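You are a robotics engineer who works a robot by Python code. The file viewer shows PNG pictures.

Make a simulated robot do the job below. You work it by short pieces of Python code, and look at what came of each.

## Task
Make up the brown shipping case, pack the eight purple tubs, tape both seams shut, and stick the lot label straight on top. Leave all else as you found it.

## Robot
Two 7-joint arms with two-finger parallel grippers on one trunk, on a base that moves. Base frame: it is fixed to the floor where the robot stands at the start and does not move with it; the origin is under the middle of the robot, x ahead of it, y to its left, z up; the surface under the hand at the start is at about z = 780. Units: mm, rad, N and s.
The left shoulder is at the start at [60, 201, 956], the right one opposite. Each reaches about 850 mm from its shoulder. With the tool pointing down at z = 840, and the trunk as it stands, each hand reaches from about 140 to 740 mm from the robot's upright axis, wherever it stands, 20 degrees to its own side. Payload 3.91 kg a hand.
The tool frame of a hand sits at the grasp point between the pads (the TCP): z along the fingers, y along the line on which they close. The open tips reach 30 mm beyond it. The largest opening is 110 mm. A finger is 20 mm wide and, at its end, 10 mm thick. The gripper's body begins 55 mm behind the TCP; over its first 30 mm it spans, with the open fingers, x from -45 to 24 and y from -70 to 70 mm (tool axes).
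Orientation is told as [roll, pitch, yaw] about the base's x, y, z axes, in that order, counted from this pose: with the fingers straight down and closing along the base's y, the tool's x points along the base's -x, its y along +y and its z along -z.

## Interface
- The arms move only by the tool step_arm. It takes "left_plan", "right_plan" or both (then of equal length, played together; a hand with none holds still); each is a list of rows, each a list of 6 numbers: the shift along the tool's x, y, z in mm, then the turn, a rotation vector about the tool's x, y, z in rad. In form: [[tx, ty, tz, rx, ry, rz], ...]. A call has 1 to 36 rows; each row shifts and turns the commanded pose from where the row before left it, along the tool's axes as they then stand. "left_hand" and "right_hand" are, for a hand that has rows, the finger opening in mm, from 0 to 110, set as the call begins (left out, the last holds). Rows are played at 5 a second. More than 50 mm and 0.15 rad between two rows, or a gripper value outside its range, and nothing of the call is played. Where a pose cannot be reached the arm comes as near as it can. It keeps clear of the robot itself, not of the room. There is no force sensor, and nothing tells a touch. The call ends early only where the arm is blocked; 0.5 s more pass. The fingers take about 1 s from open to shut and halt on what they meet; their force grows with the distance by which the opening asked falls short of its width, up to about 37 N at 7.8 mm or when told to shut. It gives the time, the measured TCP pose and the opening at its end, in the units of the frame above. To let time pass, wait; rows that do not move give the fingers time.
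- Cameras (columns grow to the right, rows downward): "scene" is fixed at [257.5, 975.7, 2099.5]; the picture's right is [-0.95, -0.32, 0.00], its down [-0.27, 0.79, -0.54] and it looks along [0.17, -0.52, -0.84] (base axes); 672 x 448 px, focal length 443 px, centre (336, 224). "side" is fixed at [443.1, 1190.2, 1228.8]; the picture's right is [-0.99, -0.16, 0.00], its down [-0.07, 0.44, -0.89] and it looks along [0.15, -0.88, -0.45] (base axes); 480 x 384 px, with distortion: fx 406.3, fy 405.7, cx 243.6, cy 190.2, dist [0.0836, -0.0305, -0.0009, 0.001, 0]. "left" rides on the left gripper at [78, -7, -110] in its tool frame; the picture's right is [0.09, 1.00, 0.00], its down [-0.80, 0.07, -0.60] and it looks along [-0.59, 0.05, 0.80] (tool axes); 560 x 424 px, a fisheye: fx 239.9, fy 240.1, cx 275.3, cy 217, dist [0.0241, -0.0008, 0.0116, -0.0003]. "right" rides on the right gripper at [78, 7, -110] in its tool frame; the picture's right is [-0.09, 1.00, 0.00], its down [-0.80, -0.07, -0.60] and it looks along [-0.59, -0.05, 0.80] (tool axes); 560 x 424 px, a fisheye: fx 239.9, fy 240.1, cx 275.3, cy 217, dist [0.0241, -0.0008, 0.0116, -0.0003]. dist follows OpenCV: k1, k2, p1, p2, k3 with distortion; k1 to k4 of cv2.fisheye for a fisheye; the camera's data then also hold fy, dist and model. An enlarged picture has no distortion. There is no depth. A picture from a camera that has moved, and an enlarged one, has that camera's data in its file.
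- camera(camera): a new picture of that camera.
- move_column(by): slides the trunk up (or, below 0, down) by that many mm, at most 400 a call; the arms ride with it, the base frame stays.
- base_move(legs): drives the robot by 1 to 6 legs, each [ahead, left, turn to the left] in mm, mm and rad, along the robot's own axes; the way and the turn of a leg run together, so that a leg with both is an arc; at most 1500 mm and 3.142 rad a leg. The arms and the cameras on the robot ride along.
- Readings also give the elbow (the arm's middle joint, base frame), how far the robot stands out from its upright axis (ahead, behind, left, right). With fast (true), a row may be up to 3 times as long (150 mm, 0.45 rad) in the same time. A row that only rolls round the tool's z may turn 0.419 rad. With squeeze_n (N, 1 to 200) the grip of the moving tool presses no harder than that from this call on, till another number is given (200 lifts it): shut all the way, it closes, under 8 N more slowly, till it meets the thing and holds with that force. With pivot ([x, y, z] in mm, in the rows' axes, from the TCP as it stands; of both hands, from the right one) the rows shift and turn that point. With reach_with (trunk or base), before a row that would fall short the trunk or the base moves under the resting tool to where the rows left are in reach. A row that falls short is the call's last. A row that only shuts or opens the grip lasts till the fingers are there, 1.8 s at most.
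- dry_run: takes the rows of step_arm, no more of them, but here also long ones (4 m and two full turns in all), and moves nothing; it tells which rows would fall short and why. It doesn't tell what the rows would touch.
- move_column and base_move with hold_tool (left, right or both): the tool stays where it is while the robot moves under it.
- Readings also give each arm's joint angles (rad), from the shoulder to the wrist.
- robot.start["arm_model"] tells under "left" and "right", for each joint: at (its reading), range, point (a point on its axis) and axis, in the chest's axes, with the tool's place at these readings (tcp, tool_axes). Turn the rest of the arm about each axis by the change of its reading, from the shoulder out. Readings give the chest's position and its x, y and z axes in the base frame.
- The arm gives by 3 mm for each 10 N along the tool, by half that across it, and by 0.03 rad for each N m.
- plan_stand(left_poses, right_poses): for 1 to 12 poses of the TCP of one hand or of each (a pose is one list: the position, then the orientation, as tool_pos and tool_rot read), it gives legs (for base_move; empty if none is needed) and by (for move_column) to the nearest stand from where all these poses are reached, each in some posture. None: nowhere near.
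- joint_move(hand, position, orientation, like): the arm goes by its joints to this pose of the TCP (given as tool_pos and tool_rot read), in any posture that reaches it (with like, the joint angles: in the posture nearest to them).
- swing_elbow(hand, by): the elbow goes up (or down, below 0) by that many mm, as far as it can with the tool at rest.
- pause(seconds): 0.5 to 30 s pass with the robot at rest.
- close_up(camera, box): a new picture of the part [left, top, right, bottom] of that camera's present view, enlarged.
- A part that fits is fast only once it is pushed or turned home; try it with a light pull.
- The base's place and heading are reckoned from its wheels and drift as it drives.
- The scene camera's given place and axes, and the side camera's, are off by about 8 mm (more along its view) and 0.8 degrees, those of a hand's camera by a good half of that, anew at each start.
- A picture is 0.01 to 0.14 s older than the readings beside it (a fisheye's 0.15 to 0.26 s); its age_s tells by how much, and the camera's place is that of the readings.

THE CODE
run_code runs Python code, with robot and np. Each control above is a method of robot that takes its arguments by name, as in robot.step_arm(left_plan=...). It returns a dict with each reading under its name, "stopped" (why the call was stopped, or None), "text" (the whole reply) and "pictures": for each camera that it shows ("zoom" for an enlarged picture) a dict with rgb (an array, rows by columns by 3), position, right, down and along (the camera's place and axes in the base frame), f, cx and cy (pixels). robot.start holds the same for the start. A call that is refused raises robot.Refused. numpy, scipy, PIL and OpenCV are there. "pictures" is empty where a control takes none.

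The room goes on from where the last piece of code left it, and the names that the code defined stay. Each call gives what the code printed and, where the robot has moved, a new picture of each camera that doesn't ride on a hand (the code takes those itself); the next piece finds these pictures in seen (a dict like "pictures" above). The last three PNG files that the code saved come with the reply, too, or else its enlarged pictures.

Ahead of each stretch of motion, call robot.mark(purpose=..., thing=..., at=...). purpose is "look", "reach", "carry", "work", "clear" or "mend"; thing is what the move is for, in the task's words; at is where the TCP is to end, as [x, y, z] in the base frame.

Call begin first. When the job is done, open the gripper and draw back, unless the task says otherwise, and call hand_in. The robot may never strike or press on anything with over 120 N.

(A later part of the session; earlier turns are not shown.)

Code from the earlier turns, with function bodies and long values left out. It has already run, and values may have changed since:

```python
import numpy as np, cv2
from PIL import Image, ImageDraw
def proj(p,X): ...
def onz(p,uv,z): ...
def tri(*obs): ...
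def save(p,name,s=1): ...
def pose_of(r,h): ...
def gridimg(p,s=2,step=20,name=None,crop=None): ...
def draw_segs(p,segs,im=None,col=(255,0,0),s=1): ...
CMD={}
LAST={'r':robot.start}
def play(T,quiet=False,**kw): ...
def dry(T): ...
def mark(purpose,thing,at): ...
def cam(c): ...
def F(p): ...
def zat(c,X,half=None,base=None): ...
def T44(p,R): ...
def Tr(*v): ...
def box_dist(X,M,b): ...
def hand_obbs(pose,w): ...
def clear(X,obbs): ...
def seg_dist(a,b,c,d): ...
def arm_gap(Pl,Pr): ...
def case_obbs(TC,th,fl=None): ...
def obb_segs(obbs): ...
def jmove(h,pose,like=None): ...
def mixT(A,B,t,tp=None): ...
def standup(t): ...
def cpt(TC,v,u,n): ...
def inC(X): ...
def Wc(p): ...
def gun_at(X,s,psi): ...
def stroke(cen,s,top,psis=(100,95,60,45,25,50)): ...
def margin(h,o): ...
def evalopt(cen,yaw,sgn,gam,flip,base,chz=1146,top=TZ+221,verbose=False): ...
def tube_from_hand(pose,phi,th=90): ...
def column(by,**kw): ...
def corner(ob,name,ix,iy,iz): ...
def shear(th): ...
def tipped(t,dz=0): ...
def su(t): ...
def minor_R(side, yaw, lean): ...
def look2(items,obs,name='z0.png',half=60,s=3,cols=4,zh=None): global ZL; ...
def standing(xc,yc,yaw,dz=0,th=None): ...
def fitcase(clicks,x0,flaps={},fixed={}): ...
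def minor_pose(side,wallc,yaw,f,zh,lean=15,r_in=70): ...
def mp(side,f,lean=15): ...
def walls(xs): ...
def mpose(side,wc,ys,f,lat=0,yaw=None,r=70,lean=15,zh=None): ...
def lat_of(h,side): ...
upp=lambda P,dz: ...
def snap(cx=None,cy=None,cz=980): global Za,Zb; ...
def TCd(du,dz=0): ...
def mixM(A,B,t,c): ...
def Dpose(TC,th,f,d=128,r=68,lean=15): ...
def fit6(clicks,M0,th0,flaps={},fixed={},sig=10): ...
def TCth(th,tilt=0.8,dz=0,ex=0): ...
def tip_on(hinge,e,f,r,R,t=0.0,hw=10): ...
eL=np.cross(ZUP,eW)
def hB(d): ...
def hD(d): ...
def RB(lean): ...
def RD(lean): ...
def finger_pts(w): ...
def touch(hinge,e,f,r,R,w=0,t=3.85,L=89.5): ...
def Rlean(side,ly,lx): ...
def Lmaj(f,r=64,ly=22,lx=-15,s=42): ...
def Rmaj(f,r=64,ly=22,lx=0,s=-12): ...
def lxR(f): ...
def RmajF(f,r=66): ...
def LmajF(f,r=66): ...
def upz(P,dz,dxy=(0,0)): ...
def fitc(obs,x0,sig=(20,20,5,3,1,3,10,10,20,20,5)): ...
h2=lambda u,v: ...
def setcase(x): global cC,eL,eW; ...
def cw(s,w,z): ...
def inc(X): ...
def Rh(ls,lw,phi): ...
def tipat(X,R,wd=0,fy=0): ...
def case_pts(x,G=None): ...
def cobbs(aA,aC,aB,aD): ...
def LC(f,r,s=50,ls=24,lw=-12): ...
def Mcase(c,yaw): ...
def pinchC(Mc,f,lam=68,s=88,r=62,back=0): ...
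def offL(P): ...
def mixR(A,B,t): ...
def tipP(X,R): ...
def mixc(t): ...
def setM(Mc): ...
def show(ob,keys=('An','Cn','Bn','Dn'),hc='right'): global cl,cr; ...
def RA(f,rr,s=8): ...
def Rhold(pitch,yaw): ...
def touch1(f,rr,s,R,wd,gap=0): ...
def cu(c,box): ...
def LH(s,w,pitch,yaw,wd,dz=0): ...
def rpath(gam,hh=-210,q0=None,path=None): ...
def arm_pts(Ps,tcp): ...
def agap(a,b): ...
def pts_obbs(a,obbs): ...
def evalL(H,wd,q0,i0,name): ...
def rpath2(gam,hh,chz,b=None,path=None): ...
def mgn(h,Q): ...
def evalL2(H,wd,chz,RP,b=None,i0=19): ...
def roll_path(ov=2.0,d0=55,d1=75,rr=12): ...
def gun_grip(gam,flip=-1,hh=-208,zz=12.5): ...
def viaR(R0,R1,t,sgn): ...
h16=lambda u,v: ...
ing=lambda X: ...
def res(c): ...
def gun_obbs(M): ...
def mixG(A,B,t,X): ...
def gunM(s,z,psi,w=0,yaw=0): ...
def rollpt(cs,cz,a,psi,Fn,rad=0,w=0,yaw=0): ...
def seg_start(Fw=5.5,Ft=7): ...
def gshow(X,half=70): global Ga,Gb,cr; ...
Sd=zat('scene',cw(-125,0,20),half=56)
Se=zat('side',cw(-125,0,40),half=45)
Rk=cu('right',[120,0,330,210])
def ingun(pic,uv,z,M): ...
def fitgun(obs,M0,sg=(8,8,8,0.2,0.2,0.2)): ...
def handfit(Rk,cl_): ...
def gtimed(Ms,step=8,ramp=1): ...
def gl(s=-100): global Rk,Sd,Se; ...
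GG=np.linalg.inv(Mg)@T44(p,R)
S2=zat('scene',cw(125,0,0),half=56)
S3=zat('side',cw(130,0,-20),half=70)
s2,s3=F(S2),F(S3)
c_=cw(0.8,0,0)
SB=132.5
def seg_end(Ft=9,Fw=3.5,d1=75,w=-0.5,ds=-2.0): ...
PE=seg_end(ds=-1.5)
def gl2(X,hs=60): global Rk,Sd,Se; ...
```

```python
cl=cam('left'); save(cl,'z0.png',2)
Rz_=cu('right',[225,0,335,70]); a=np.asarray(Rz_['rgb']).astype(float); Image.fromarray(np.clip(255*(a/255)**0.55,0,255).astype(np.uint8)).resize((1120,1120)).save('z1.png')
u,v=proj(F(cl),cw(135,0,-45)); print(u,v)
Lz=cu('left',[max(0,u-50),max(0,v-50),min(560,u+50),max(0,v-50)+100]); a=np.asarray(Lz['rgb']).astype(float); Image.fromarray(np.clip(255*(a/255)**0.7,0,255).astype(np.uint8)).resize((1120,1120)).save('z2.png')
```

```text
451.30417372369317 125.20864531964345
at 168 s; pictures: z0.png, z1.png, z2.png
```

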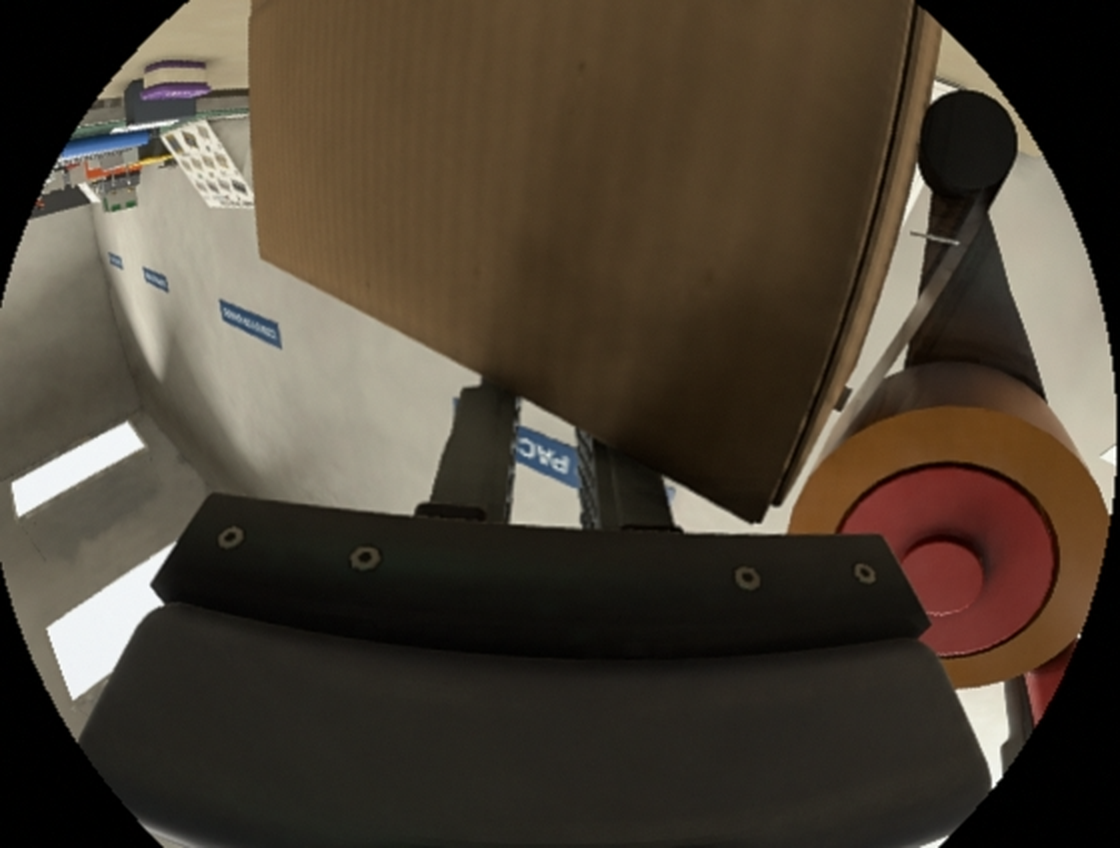

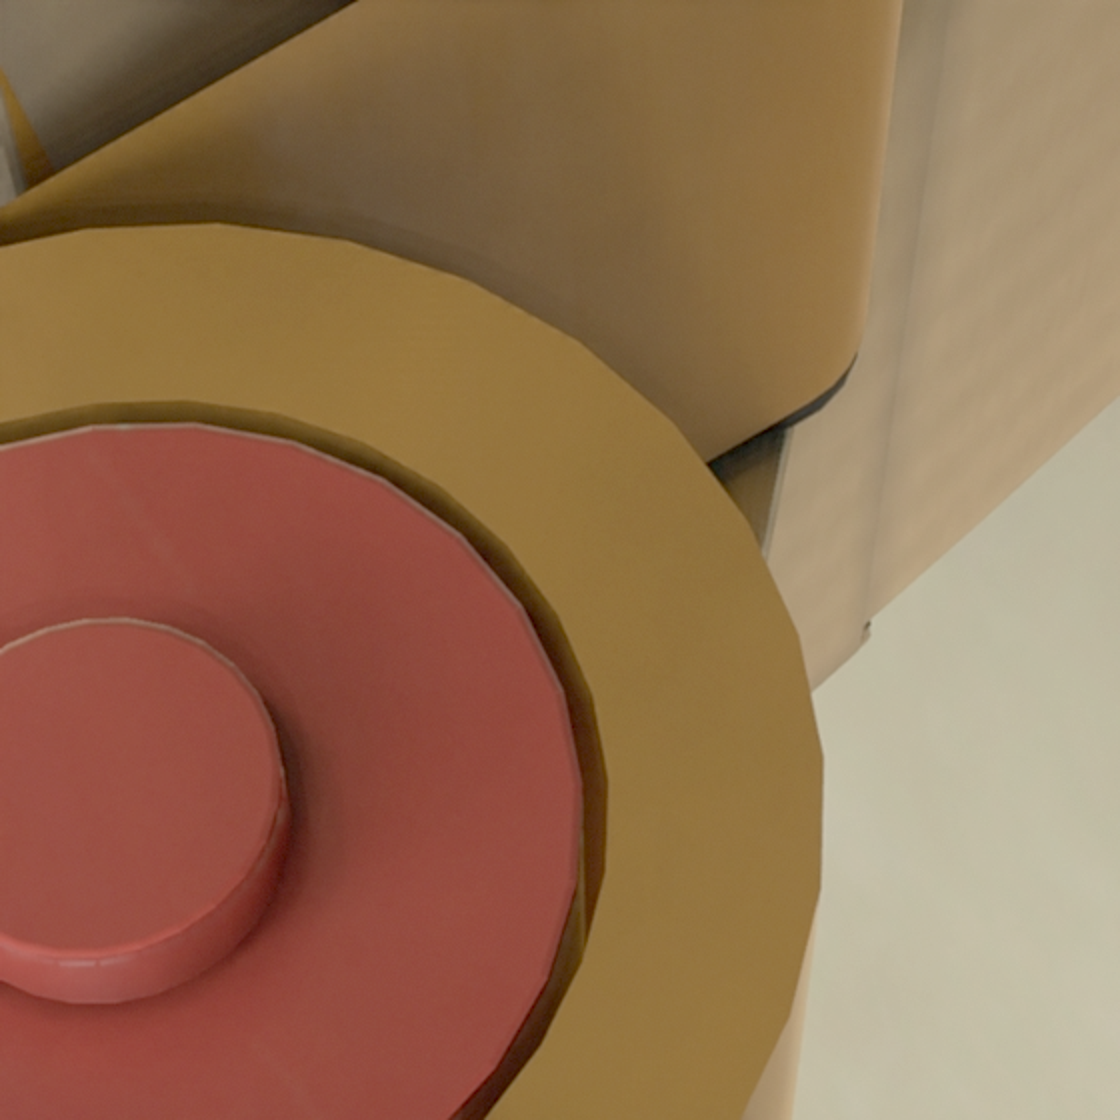

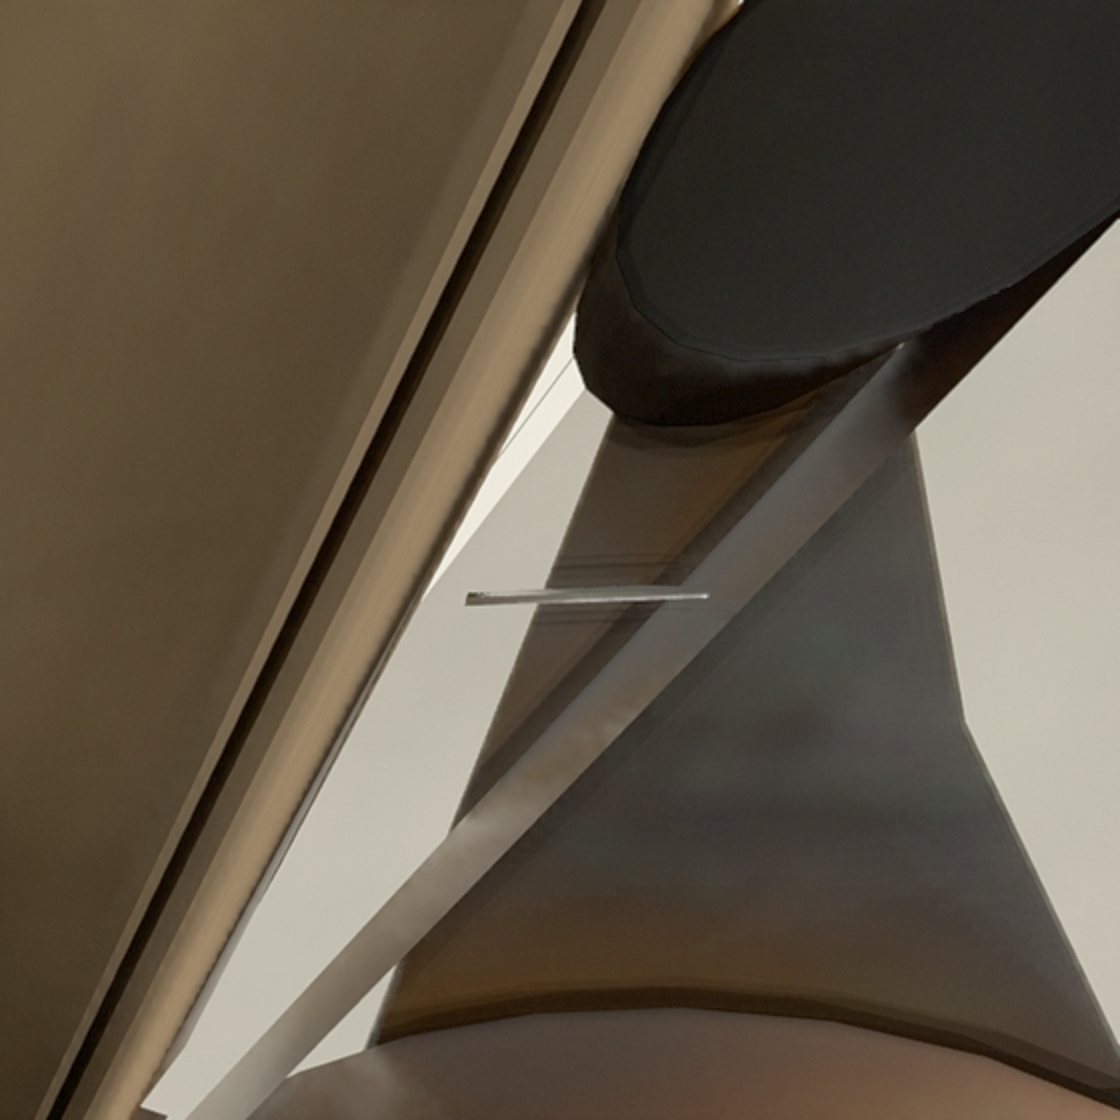

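```python
def bright(p,name,g=0.55,S=1000):
    a=np.asarray(p['rgb']).astype(float); im=Image.fromarray(np.clip(255*(a/255)**g,0,255).astype(np.uint8)); im=im.resize((S,int(S*im.height/im.width)),Image.BICUBIC); im.save(name); return im
u,v=proj(F(cam('right')),cw(133,-24,-25)); print(u,v)
Rz_=cu('right',[u-40,0,u+40,80]); bright(Rz_,'z0.png',0.45)
u,v=proj(F(cl),cw(135,0,-20)); Lz=cu('left',[u-40,v-50,u+40,v+30]); bright(Lz,'z1.png',0.7)
fl=F(Lz); print([ (z,proj(fl,cw(133,-24,z)).round()*1000/560) for z in(0,-20,-40,-50,-60)])
```

```text
251.77278379127628 -9.655067584819022
[(0, array([185.714, 953.571])), (-20, array([319.643, 700.   ])), (-40, array([483.929, 391.071])), (-50, array([580.357, 208.929])), (-60, array([687.5  ,   5.357]))]
at 168 s; pictures: z0.png, z1.png
```

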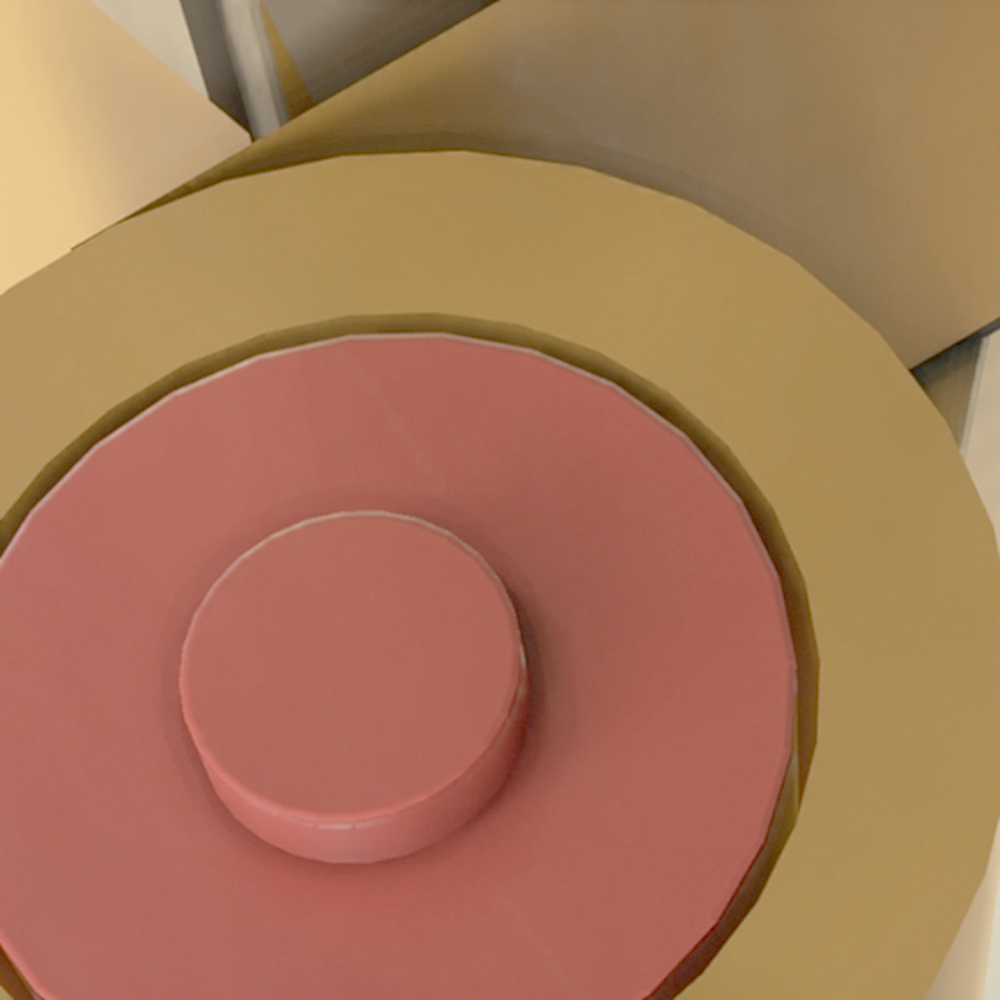

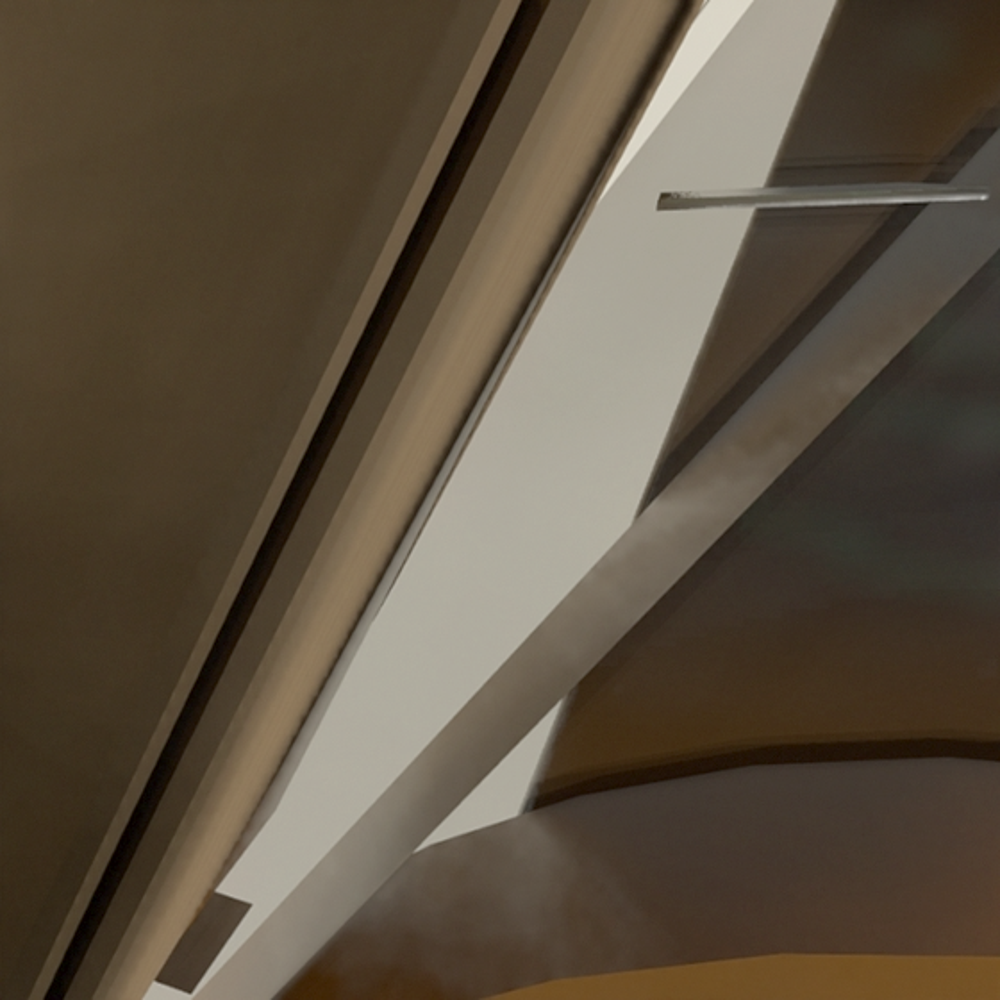

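```python
Rz_=cu('right',[200,0,320,70]); fr_=F(Rz_)
im=bright(Rz_,'z0.png',0.5,1120); sg=[(cw(133,-24,3),cw(133,-24,-75)),(cw(133,-24,3),cw(60,-24,3)),(cw(133,-60,-4),cw(133,24,-4)),(cw(133,-24,-25),cw(133,24,-25)),(cw(133,-24,-50),cw(133,24,-50))]
draw_segs(fr_,sg,im=im,s=2).save('z0.png')
Rw=cu('right',[190,0,390,130]); im=bright(Rw,'z1.png',0.5,1120); draw_segs(F(Rw),sg,im=im.copy(),s=2).save('z2.png')
```

```text
at 168 s; pictures: z0.png, z1.png, z2.png
```

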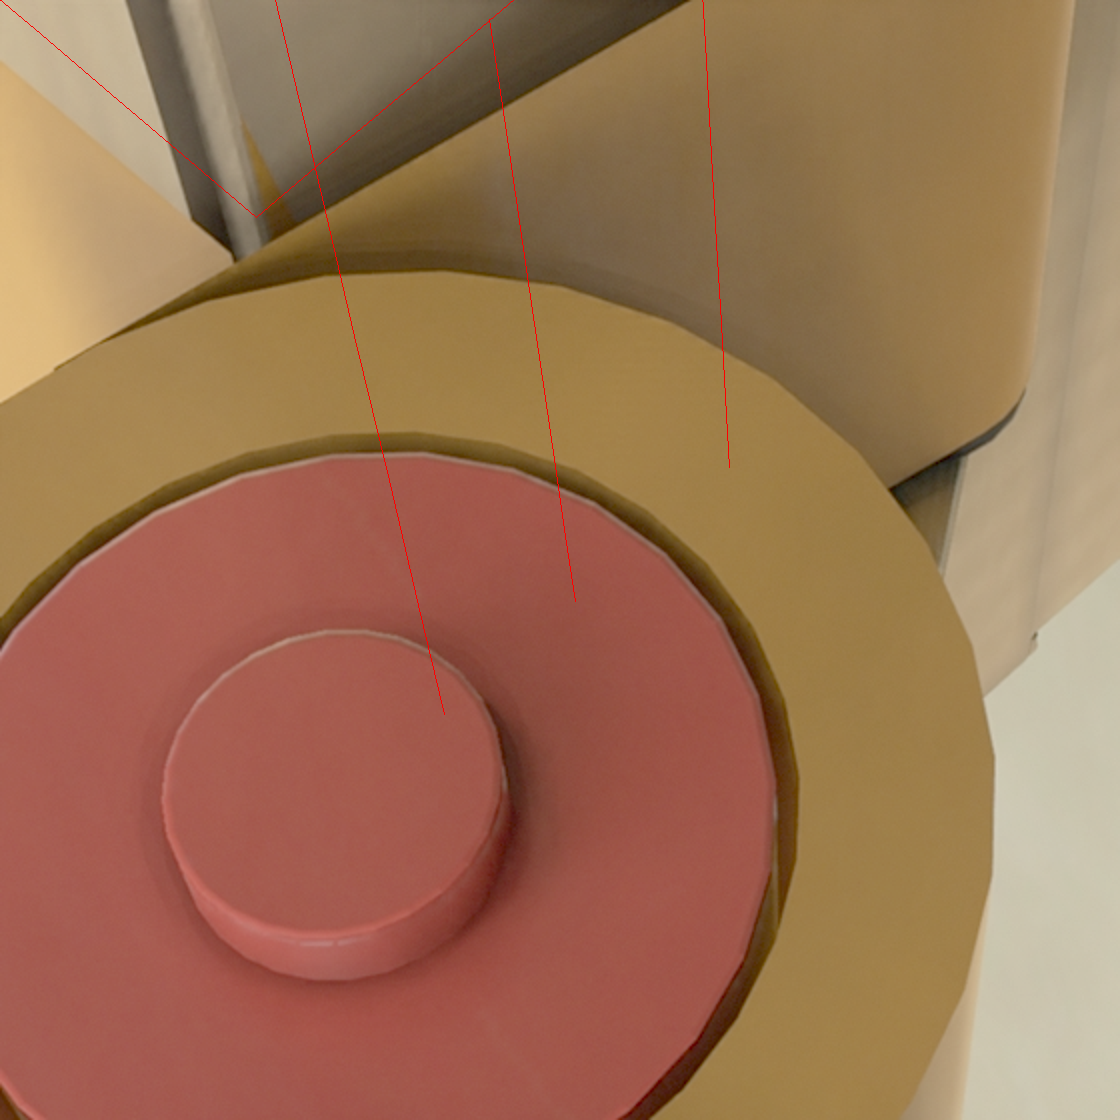

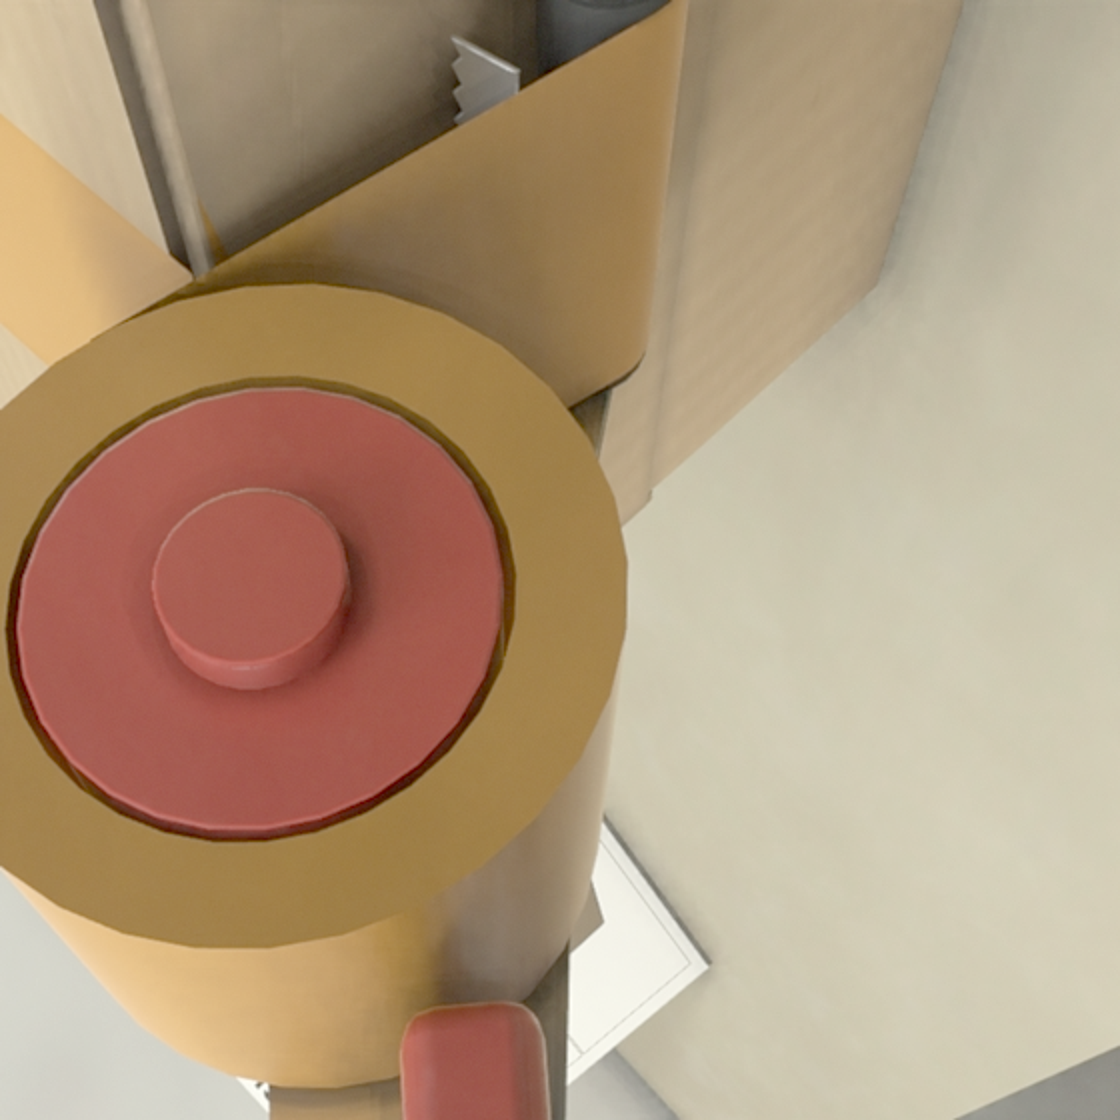

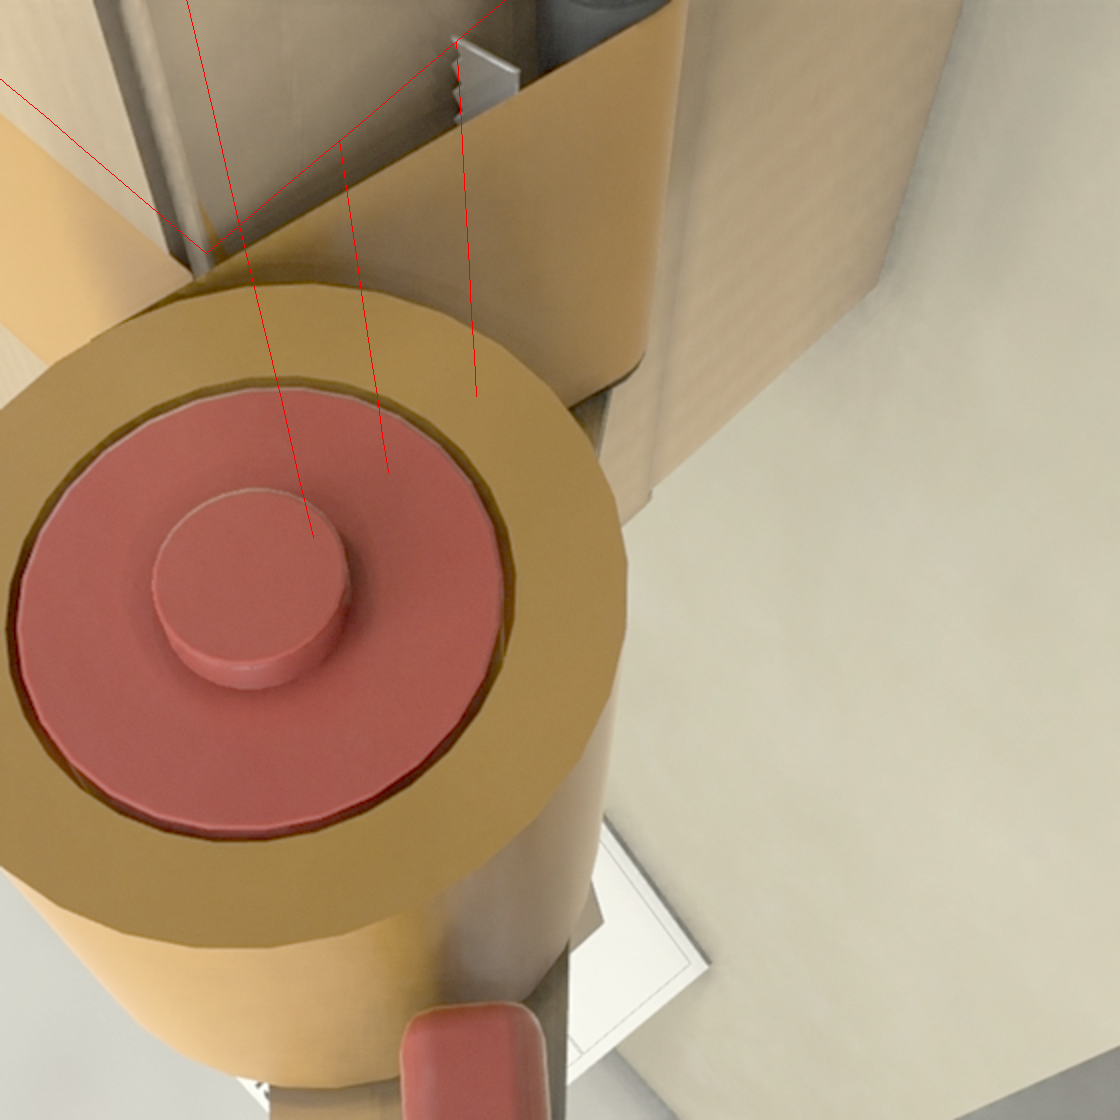

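```python
p,R=CMD['right']
mark('mend','press the tape tail onto the left end wall',p-5*eL)
r=play({'right':[(p-2.5*eL,R),(p-5*eL,R)]})
print('read roller',inc((T44(*pose_of(LAST['r'],'right'))@np.linalg.inv(GG))[:3,3]).round(1))
Rw=cu('right',[190,0,390,130]); bright(Rw,'z0.png',0.5,1000)
cl=cam('left'); u,v=proj(F(cl),cw(135,0,-45)); Lz=cu('left',[u-55,v-55,u+55,v+55]); bright(Lz,'z1.png',0.7)
```

```text
left pos [ 348.3  485.1 1010. ] err [-0.3 -1.   2.4] rot err [-0.01  -0.011 -0.003] w 15.6 q [ 0.81  1.86  1.08  2.26 -0.35 -0.98 -1.83] elbow [187. 910. 966.]
right pos [ 401.6  700.7 1078.4] err [-0.7  3.5 -2.1] rot err [0.024 0.005 0.002] w 21.7 q [-0.95  1.28  0.13  1.12 -1.44  1.51  1.08] elbow [ 150.  535. 1321.]
t 168.6 base [-98.5, 525.2, -0.007] chest [-100.0, 526.5, 1137.5]
read roller [142.2  -0.9 -77.6]
at 169 s; pictures: scene, side, z0.png, z1.png
```

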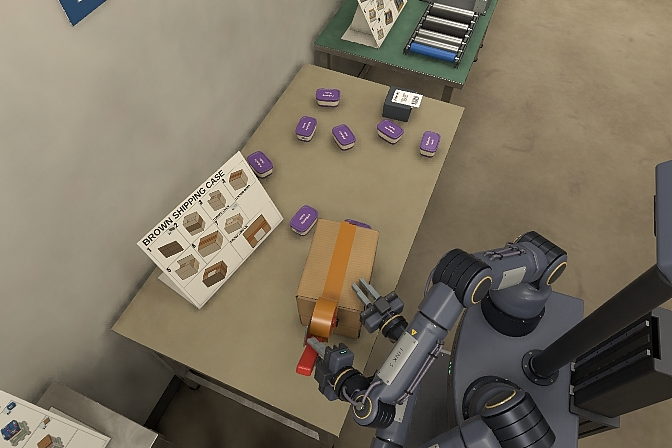

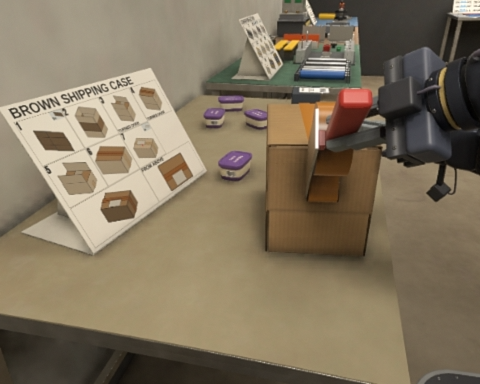

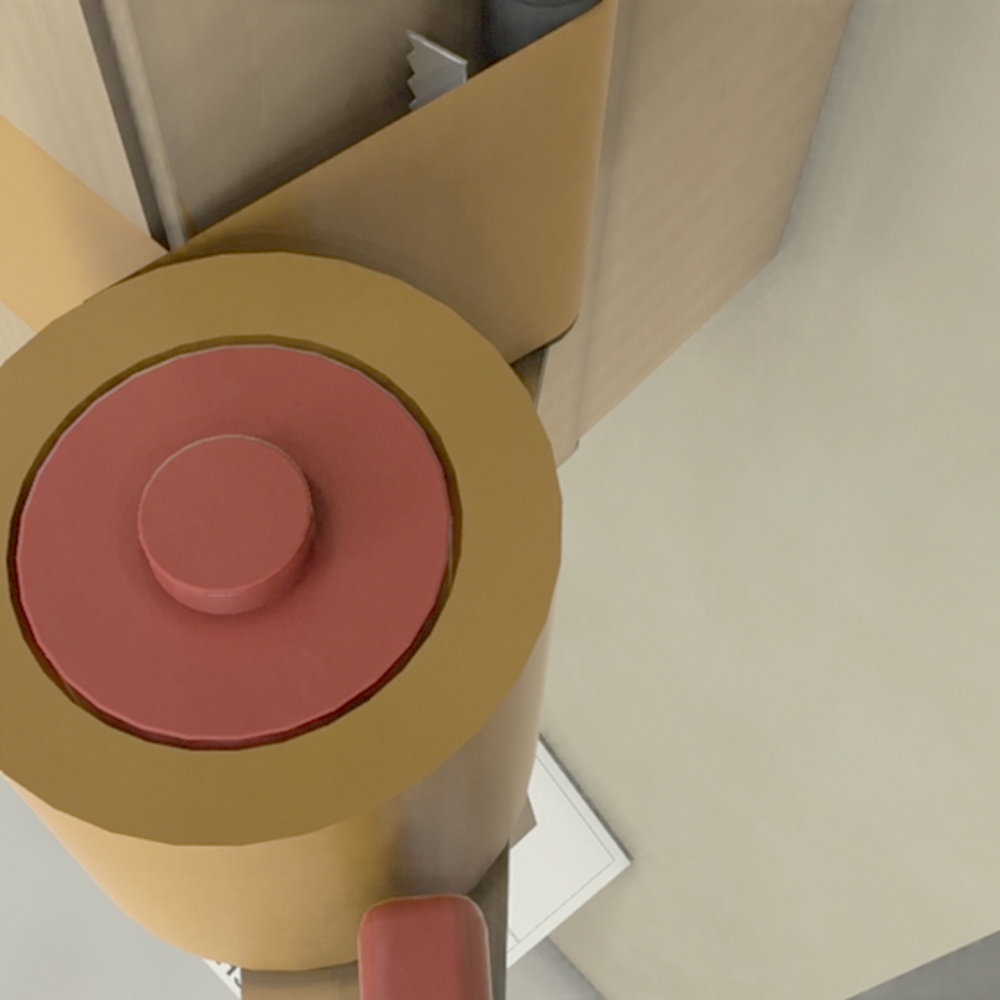

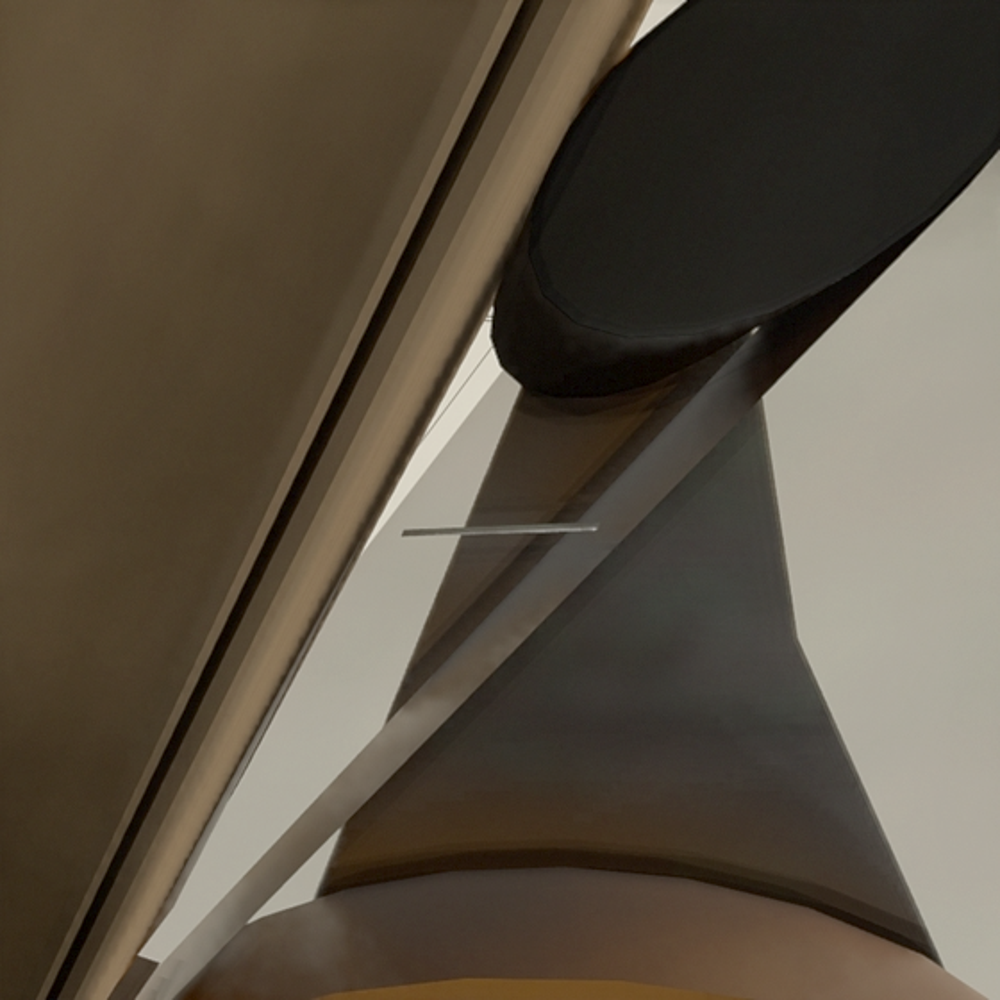

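```python
Mcmd=T44(*CMD['right'])@np.linalg.inv(GG); print(inc(Mcmd[:3,3]))
sP=133.0
P=[gunM(143,-66,39,w=-0.5,yaw=-1.5),gunM(143,-12,39,w=-0.5,yaw=-1.5),gunM(139,-4.5,39,w=-0.5,yaw=-1.5)]
T1=gtimed(P,18); CM=CMD['right']; CMD['right']=T1[-1]
P2=[gunM(sP,-5,39,w=-0.5,yaw=-1.5),gunM(sP,-30,39,w=-0.5,yaw=-1.5),gunM(sP,-68,39,w=-0.5,yaw=-1.5)]
T2=gtimed(P2,7); CMD['right']=CM
mark('mend','roll the tape tail onto the left end wall',T2[-1][0])
r=play({'right':T1+T2})
print('read roller',inc((T44(*pose_of(LAST['r'],'right'))@np.linalg.inv(GG))[:3,3]).round(1))
Rw=cu('right',[190,0,390,130]); bright(Rw,'z0.png',0.5,1000)
cl=cam('left'); u,v=proj(F(cl),cw(135,0,-40)); Lz=cu('left',[u-55,v-55,u+55,v+55]); bright(Lz,'z1.png',0.7)
```

```text
[134.682  -0.5   -71.9  ]
left pos [ 348.4  485.2 1010. ] err [-0.2 -0.9  2.4] rot err [-0.011 -0.012 -0.006] w 15.6 q [ 0.81  1.86  1.07  2.26 -0.36 -0.98 -1.83] elbow [187. 910. 966.]
right pos [ 400.5  699.6 1086. ] err [-1.9  4.  -1.5] rot err [ 0.022  0.005 -0.001] w 21.7 q [-0.94  1.27  0.14  1.12 -1.44  1.52  1.06] elbow [ 147.  534. 1322.]
t 172.4 base [-98.5, 525.2, -0.007] chest [-99.9, 526.3, 1138.0]
read roller [140.8  -2.6 -69.6]
at 172 s; pictures: scene, side, z0.png, z1.png
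```

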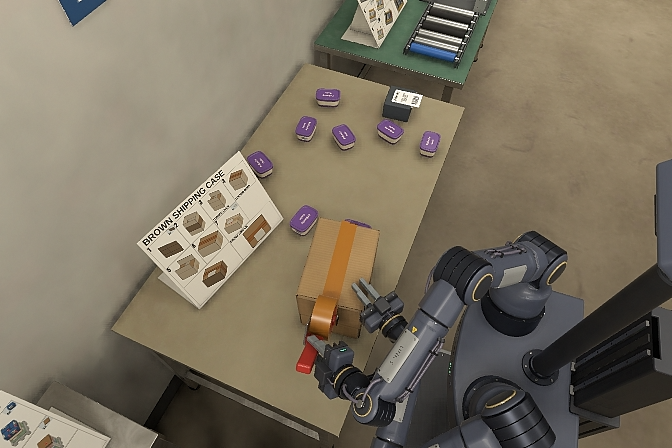

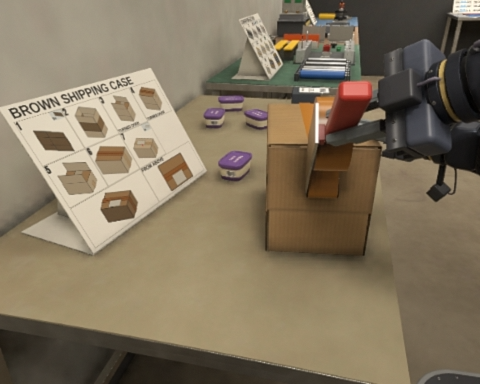

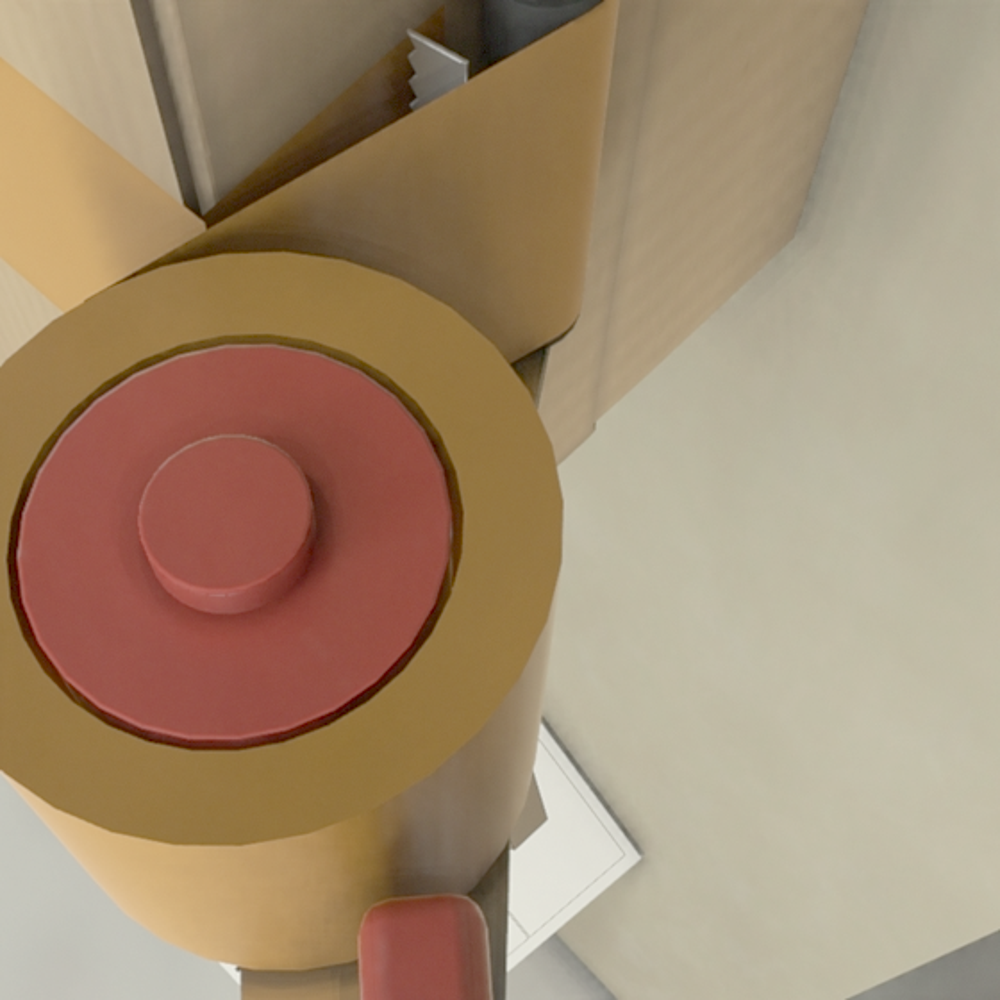

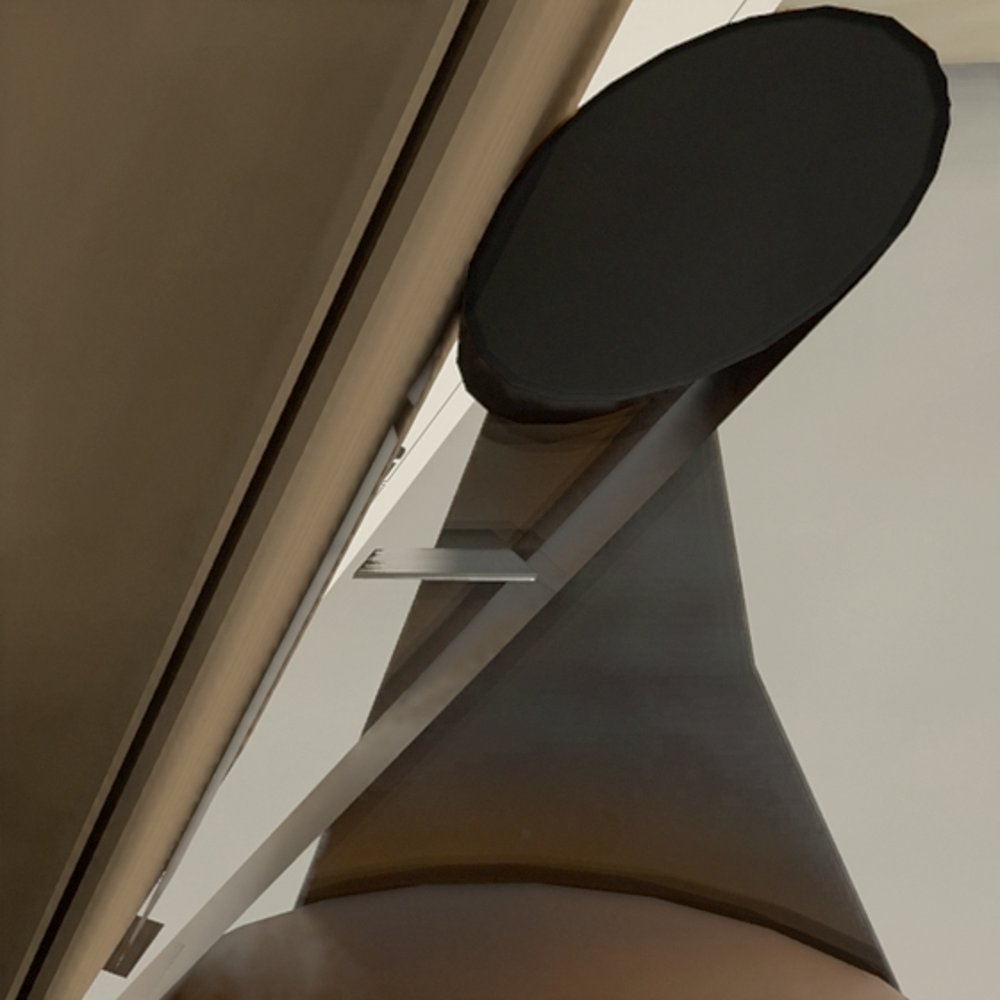

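```python
P=[gunM(134,-68,ps,w=-0.5,yaw=-1.5) for ps in(43,47,52)]
mark('work','cut the tape with the gun blade',(P[-1]@GG)[:3,3])
r=play({'right':gtimed(P,7)})
print('read roller',inc((T44(*pose_of(LAST['r'],'right'))@np.linalg.inv(GG))[:3,3]).round(1))
def cutlook():
    global cl
    Rw=cu('right',[230,0,350,80]); bright(Rw,'z0.png',0.5,900)
    cl=cam('left'); u,v=proj(F(cl),cw(135,0,-50)); Lz=cu('left',[u-45,v-45,u+45,v+45]); bright(Lz,'z1.png',0.7,900); save(cl,'z2.png',1.5)
cutlook()
```

```text
left pos [ 348.3  485.1 1010. ] err [-0.3 -1.   2.4] rot err [-0.012 -0.014 -0.005] w 15.6 q [ 0.81  1.86  1.07  2.26 -0.36 -0.97 -1.83] elbow [186. 911. 966.]
right pos [ 403.8  660.  1115.7] err [-1.6  2.7 -0.6] rot err [0.004 0.    0.006] w 21.7 q [-0.86  1.05  0.17  1.35 -1.42  1.37  1.21] elbow [ 149.  472. 1373.]
t 173.5 base [-98.5, 525.2, -0.007] chest [-100.2, 526.1, 1138.1]
read roller [137.7  -1.3 -65.9]
at 174 s; pictures: scene, side, z0.png, z1.png, z2.png
```

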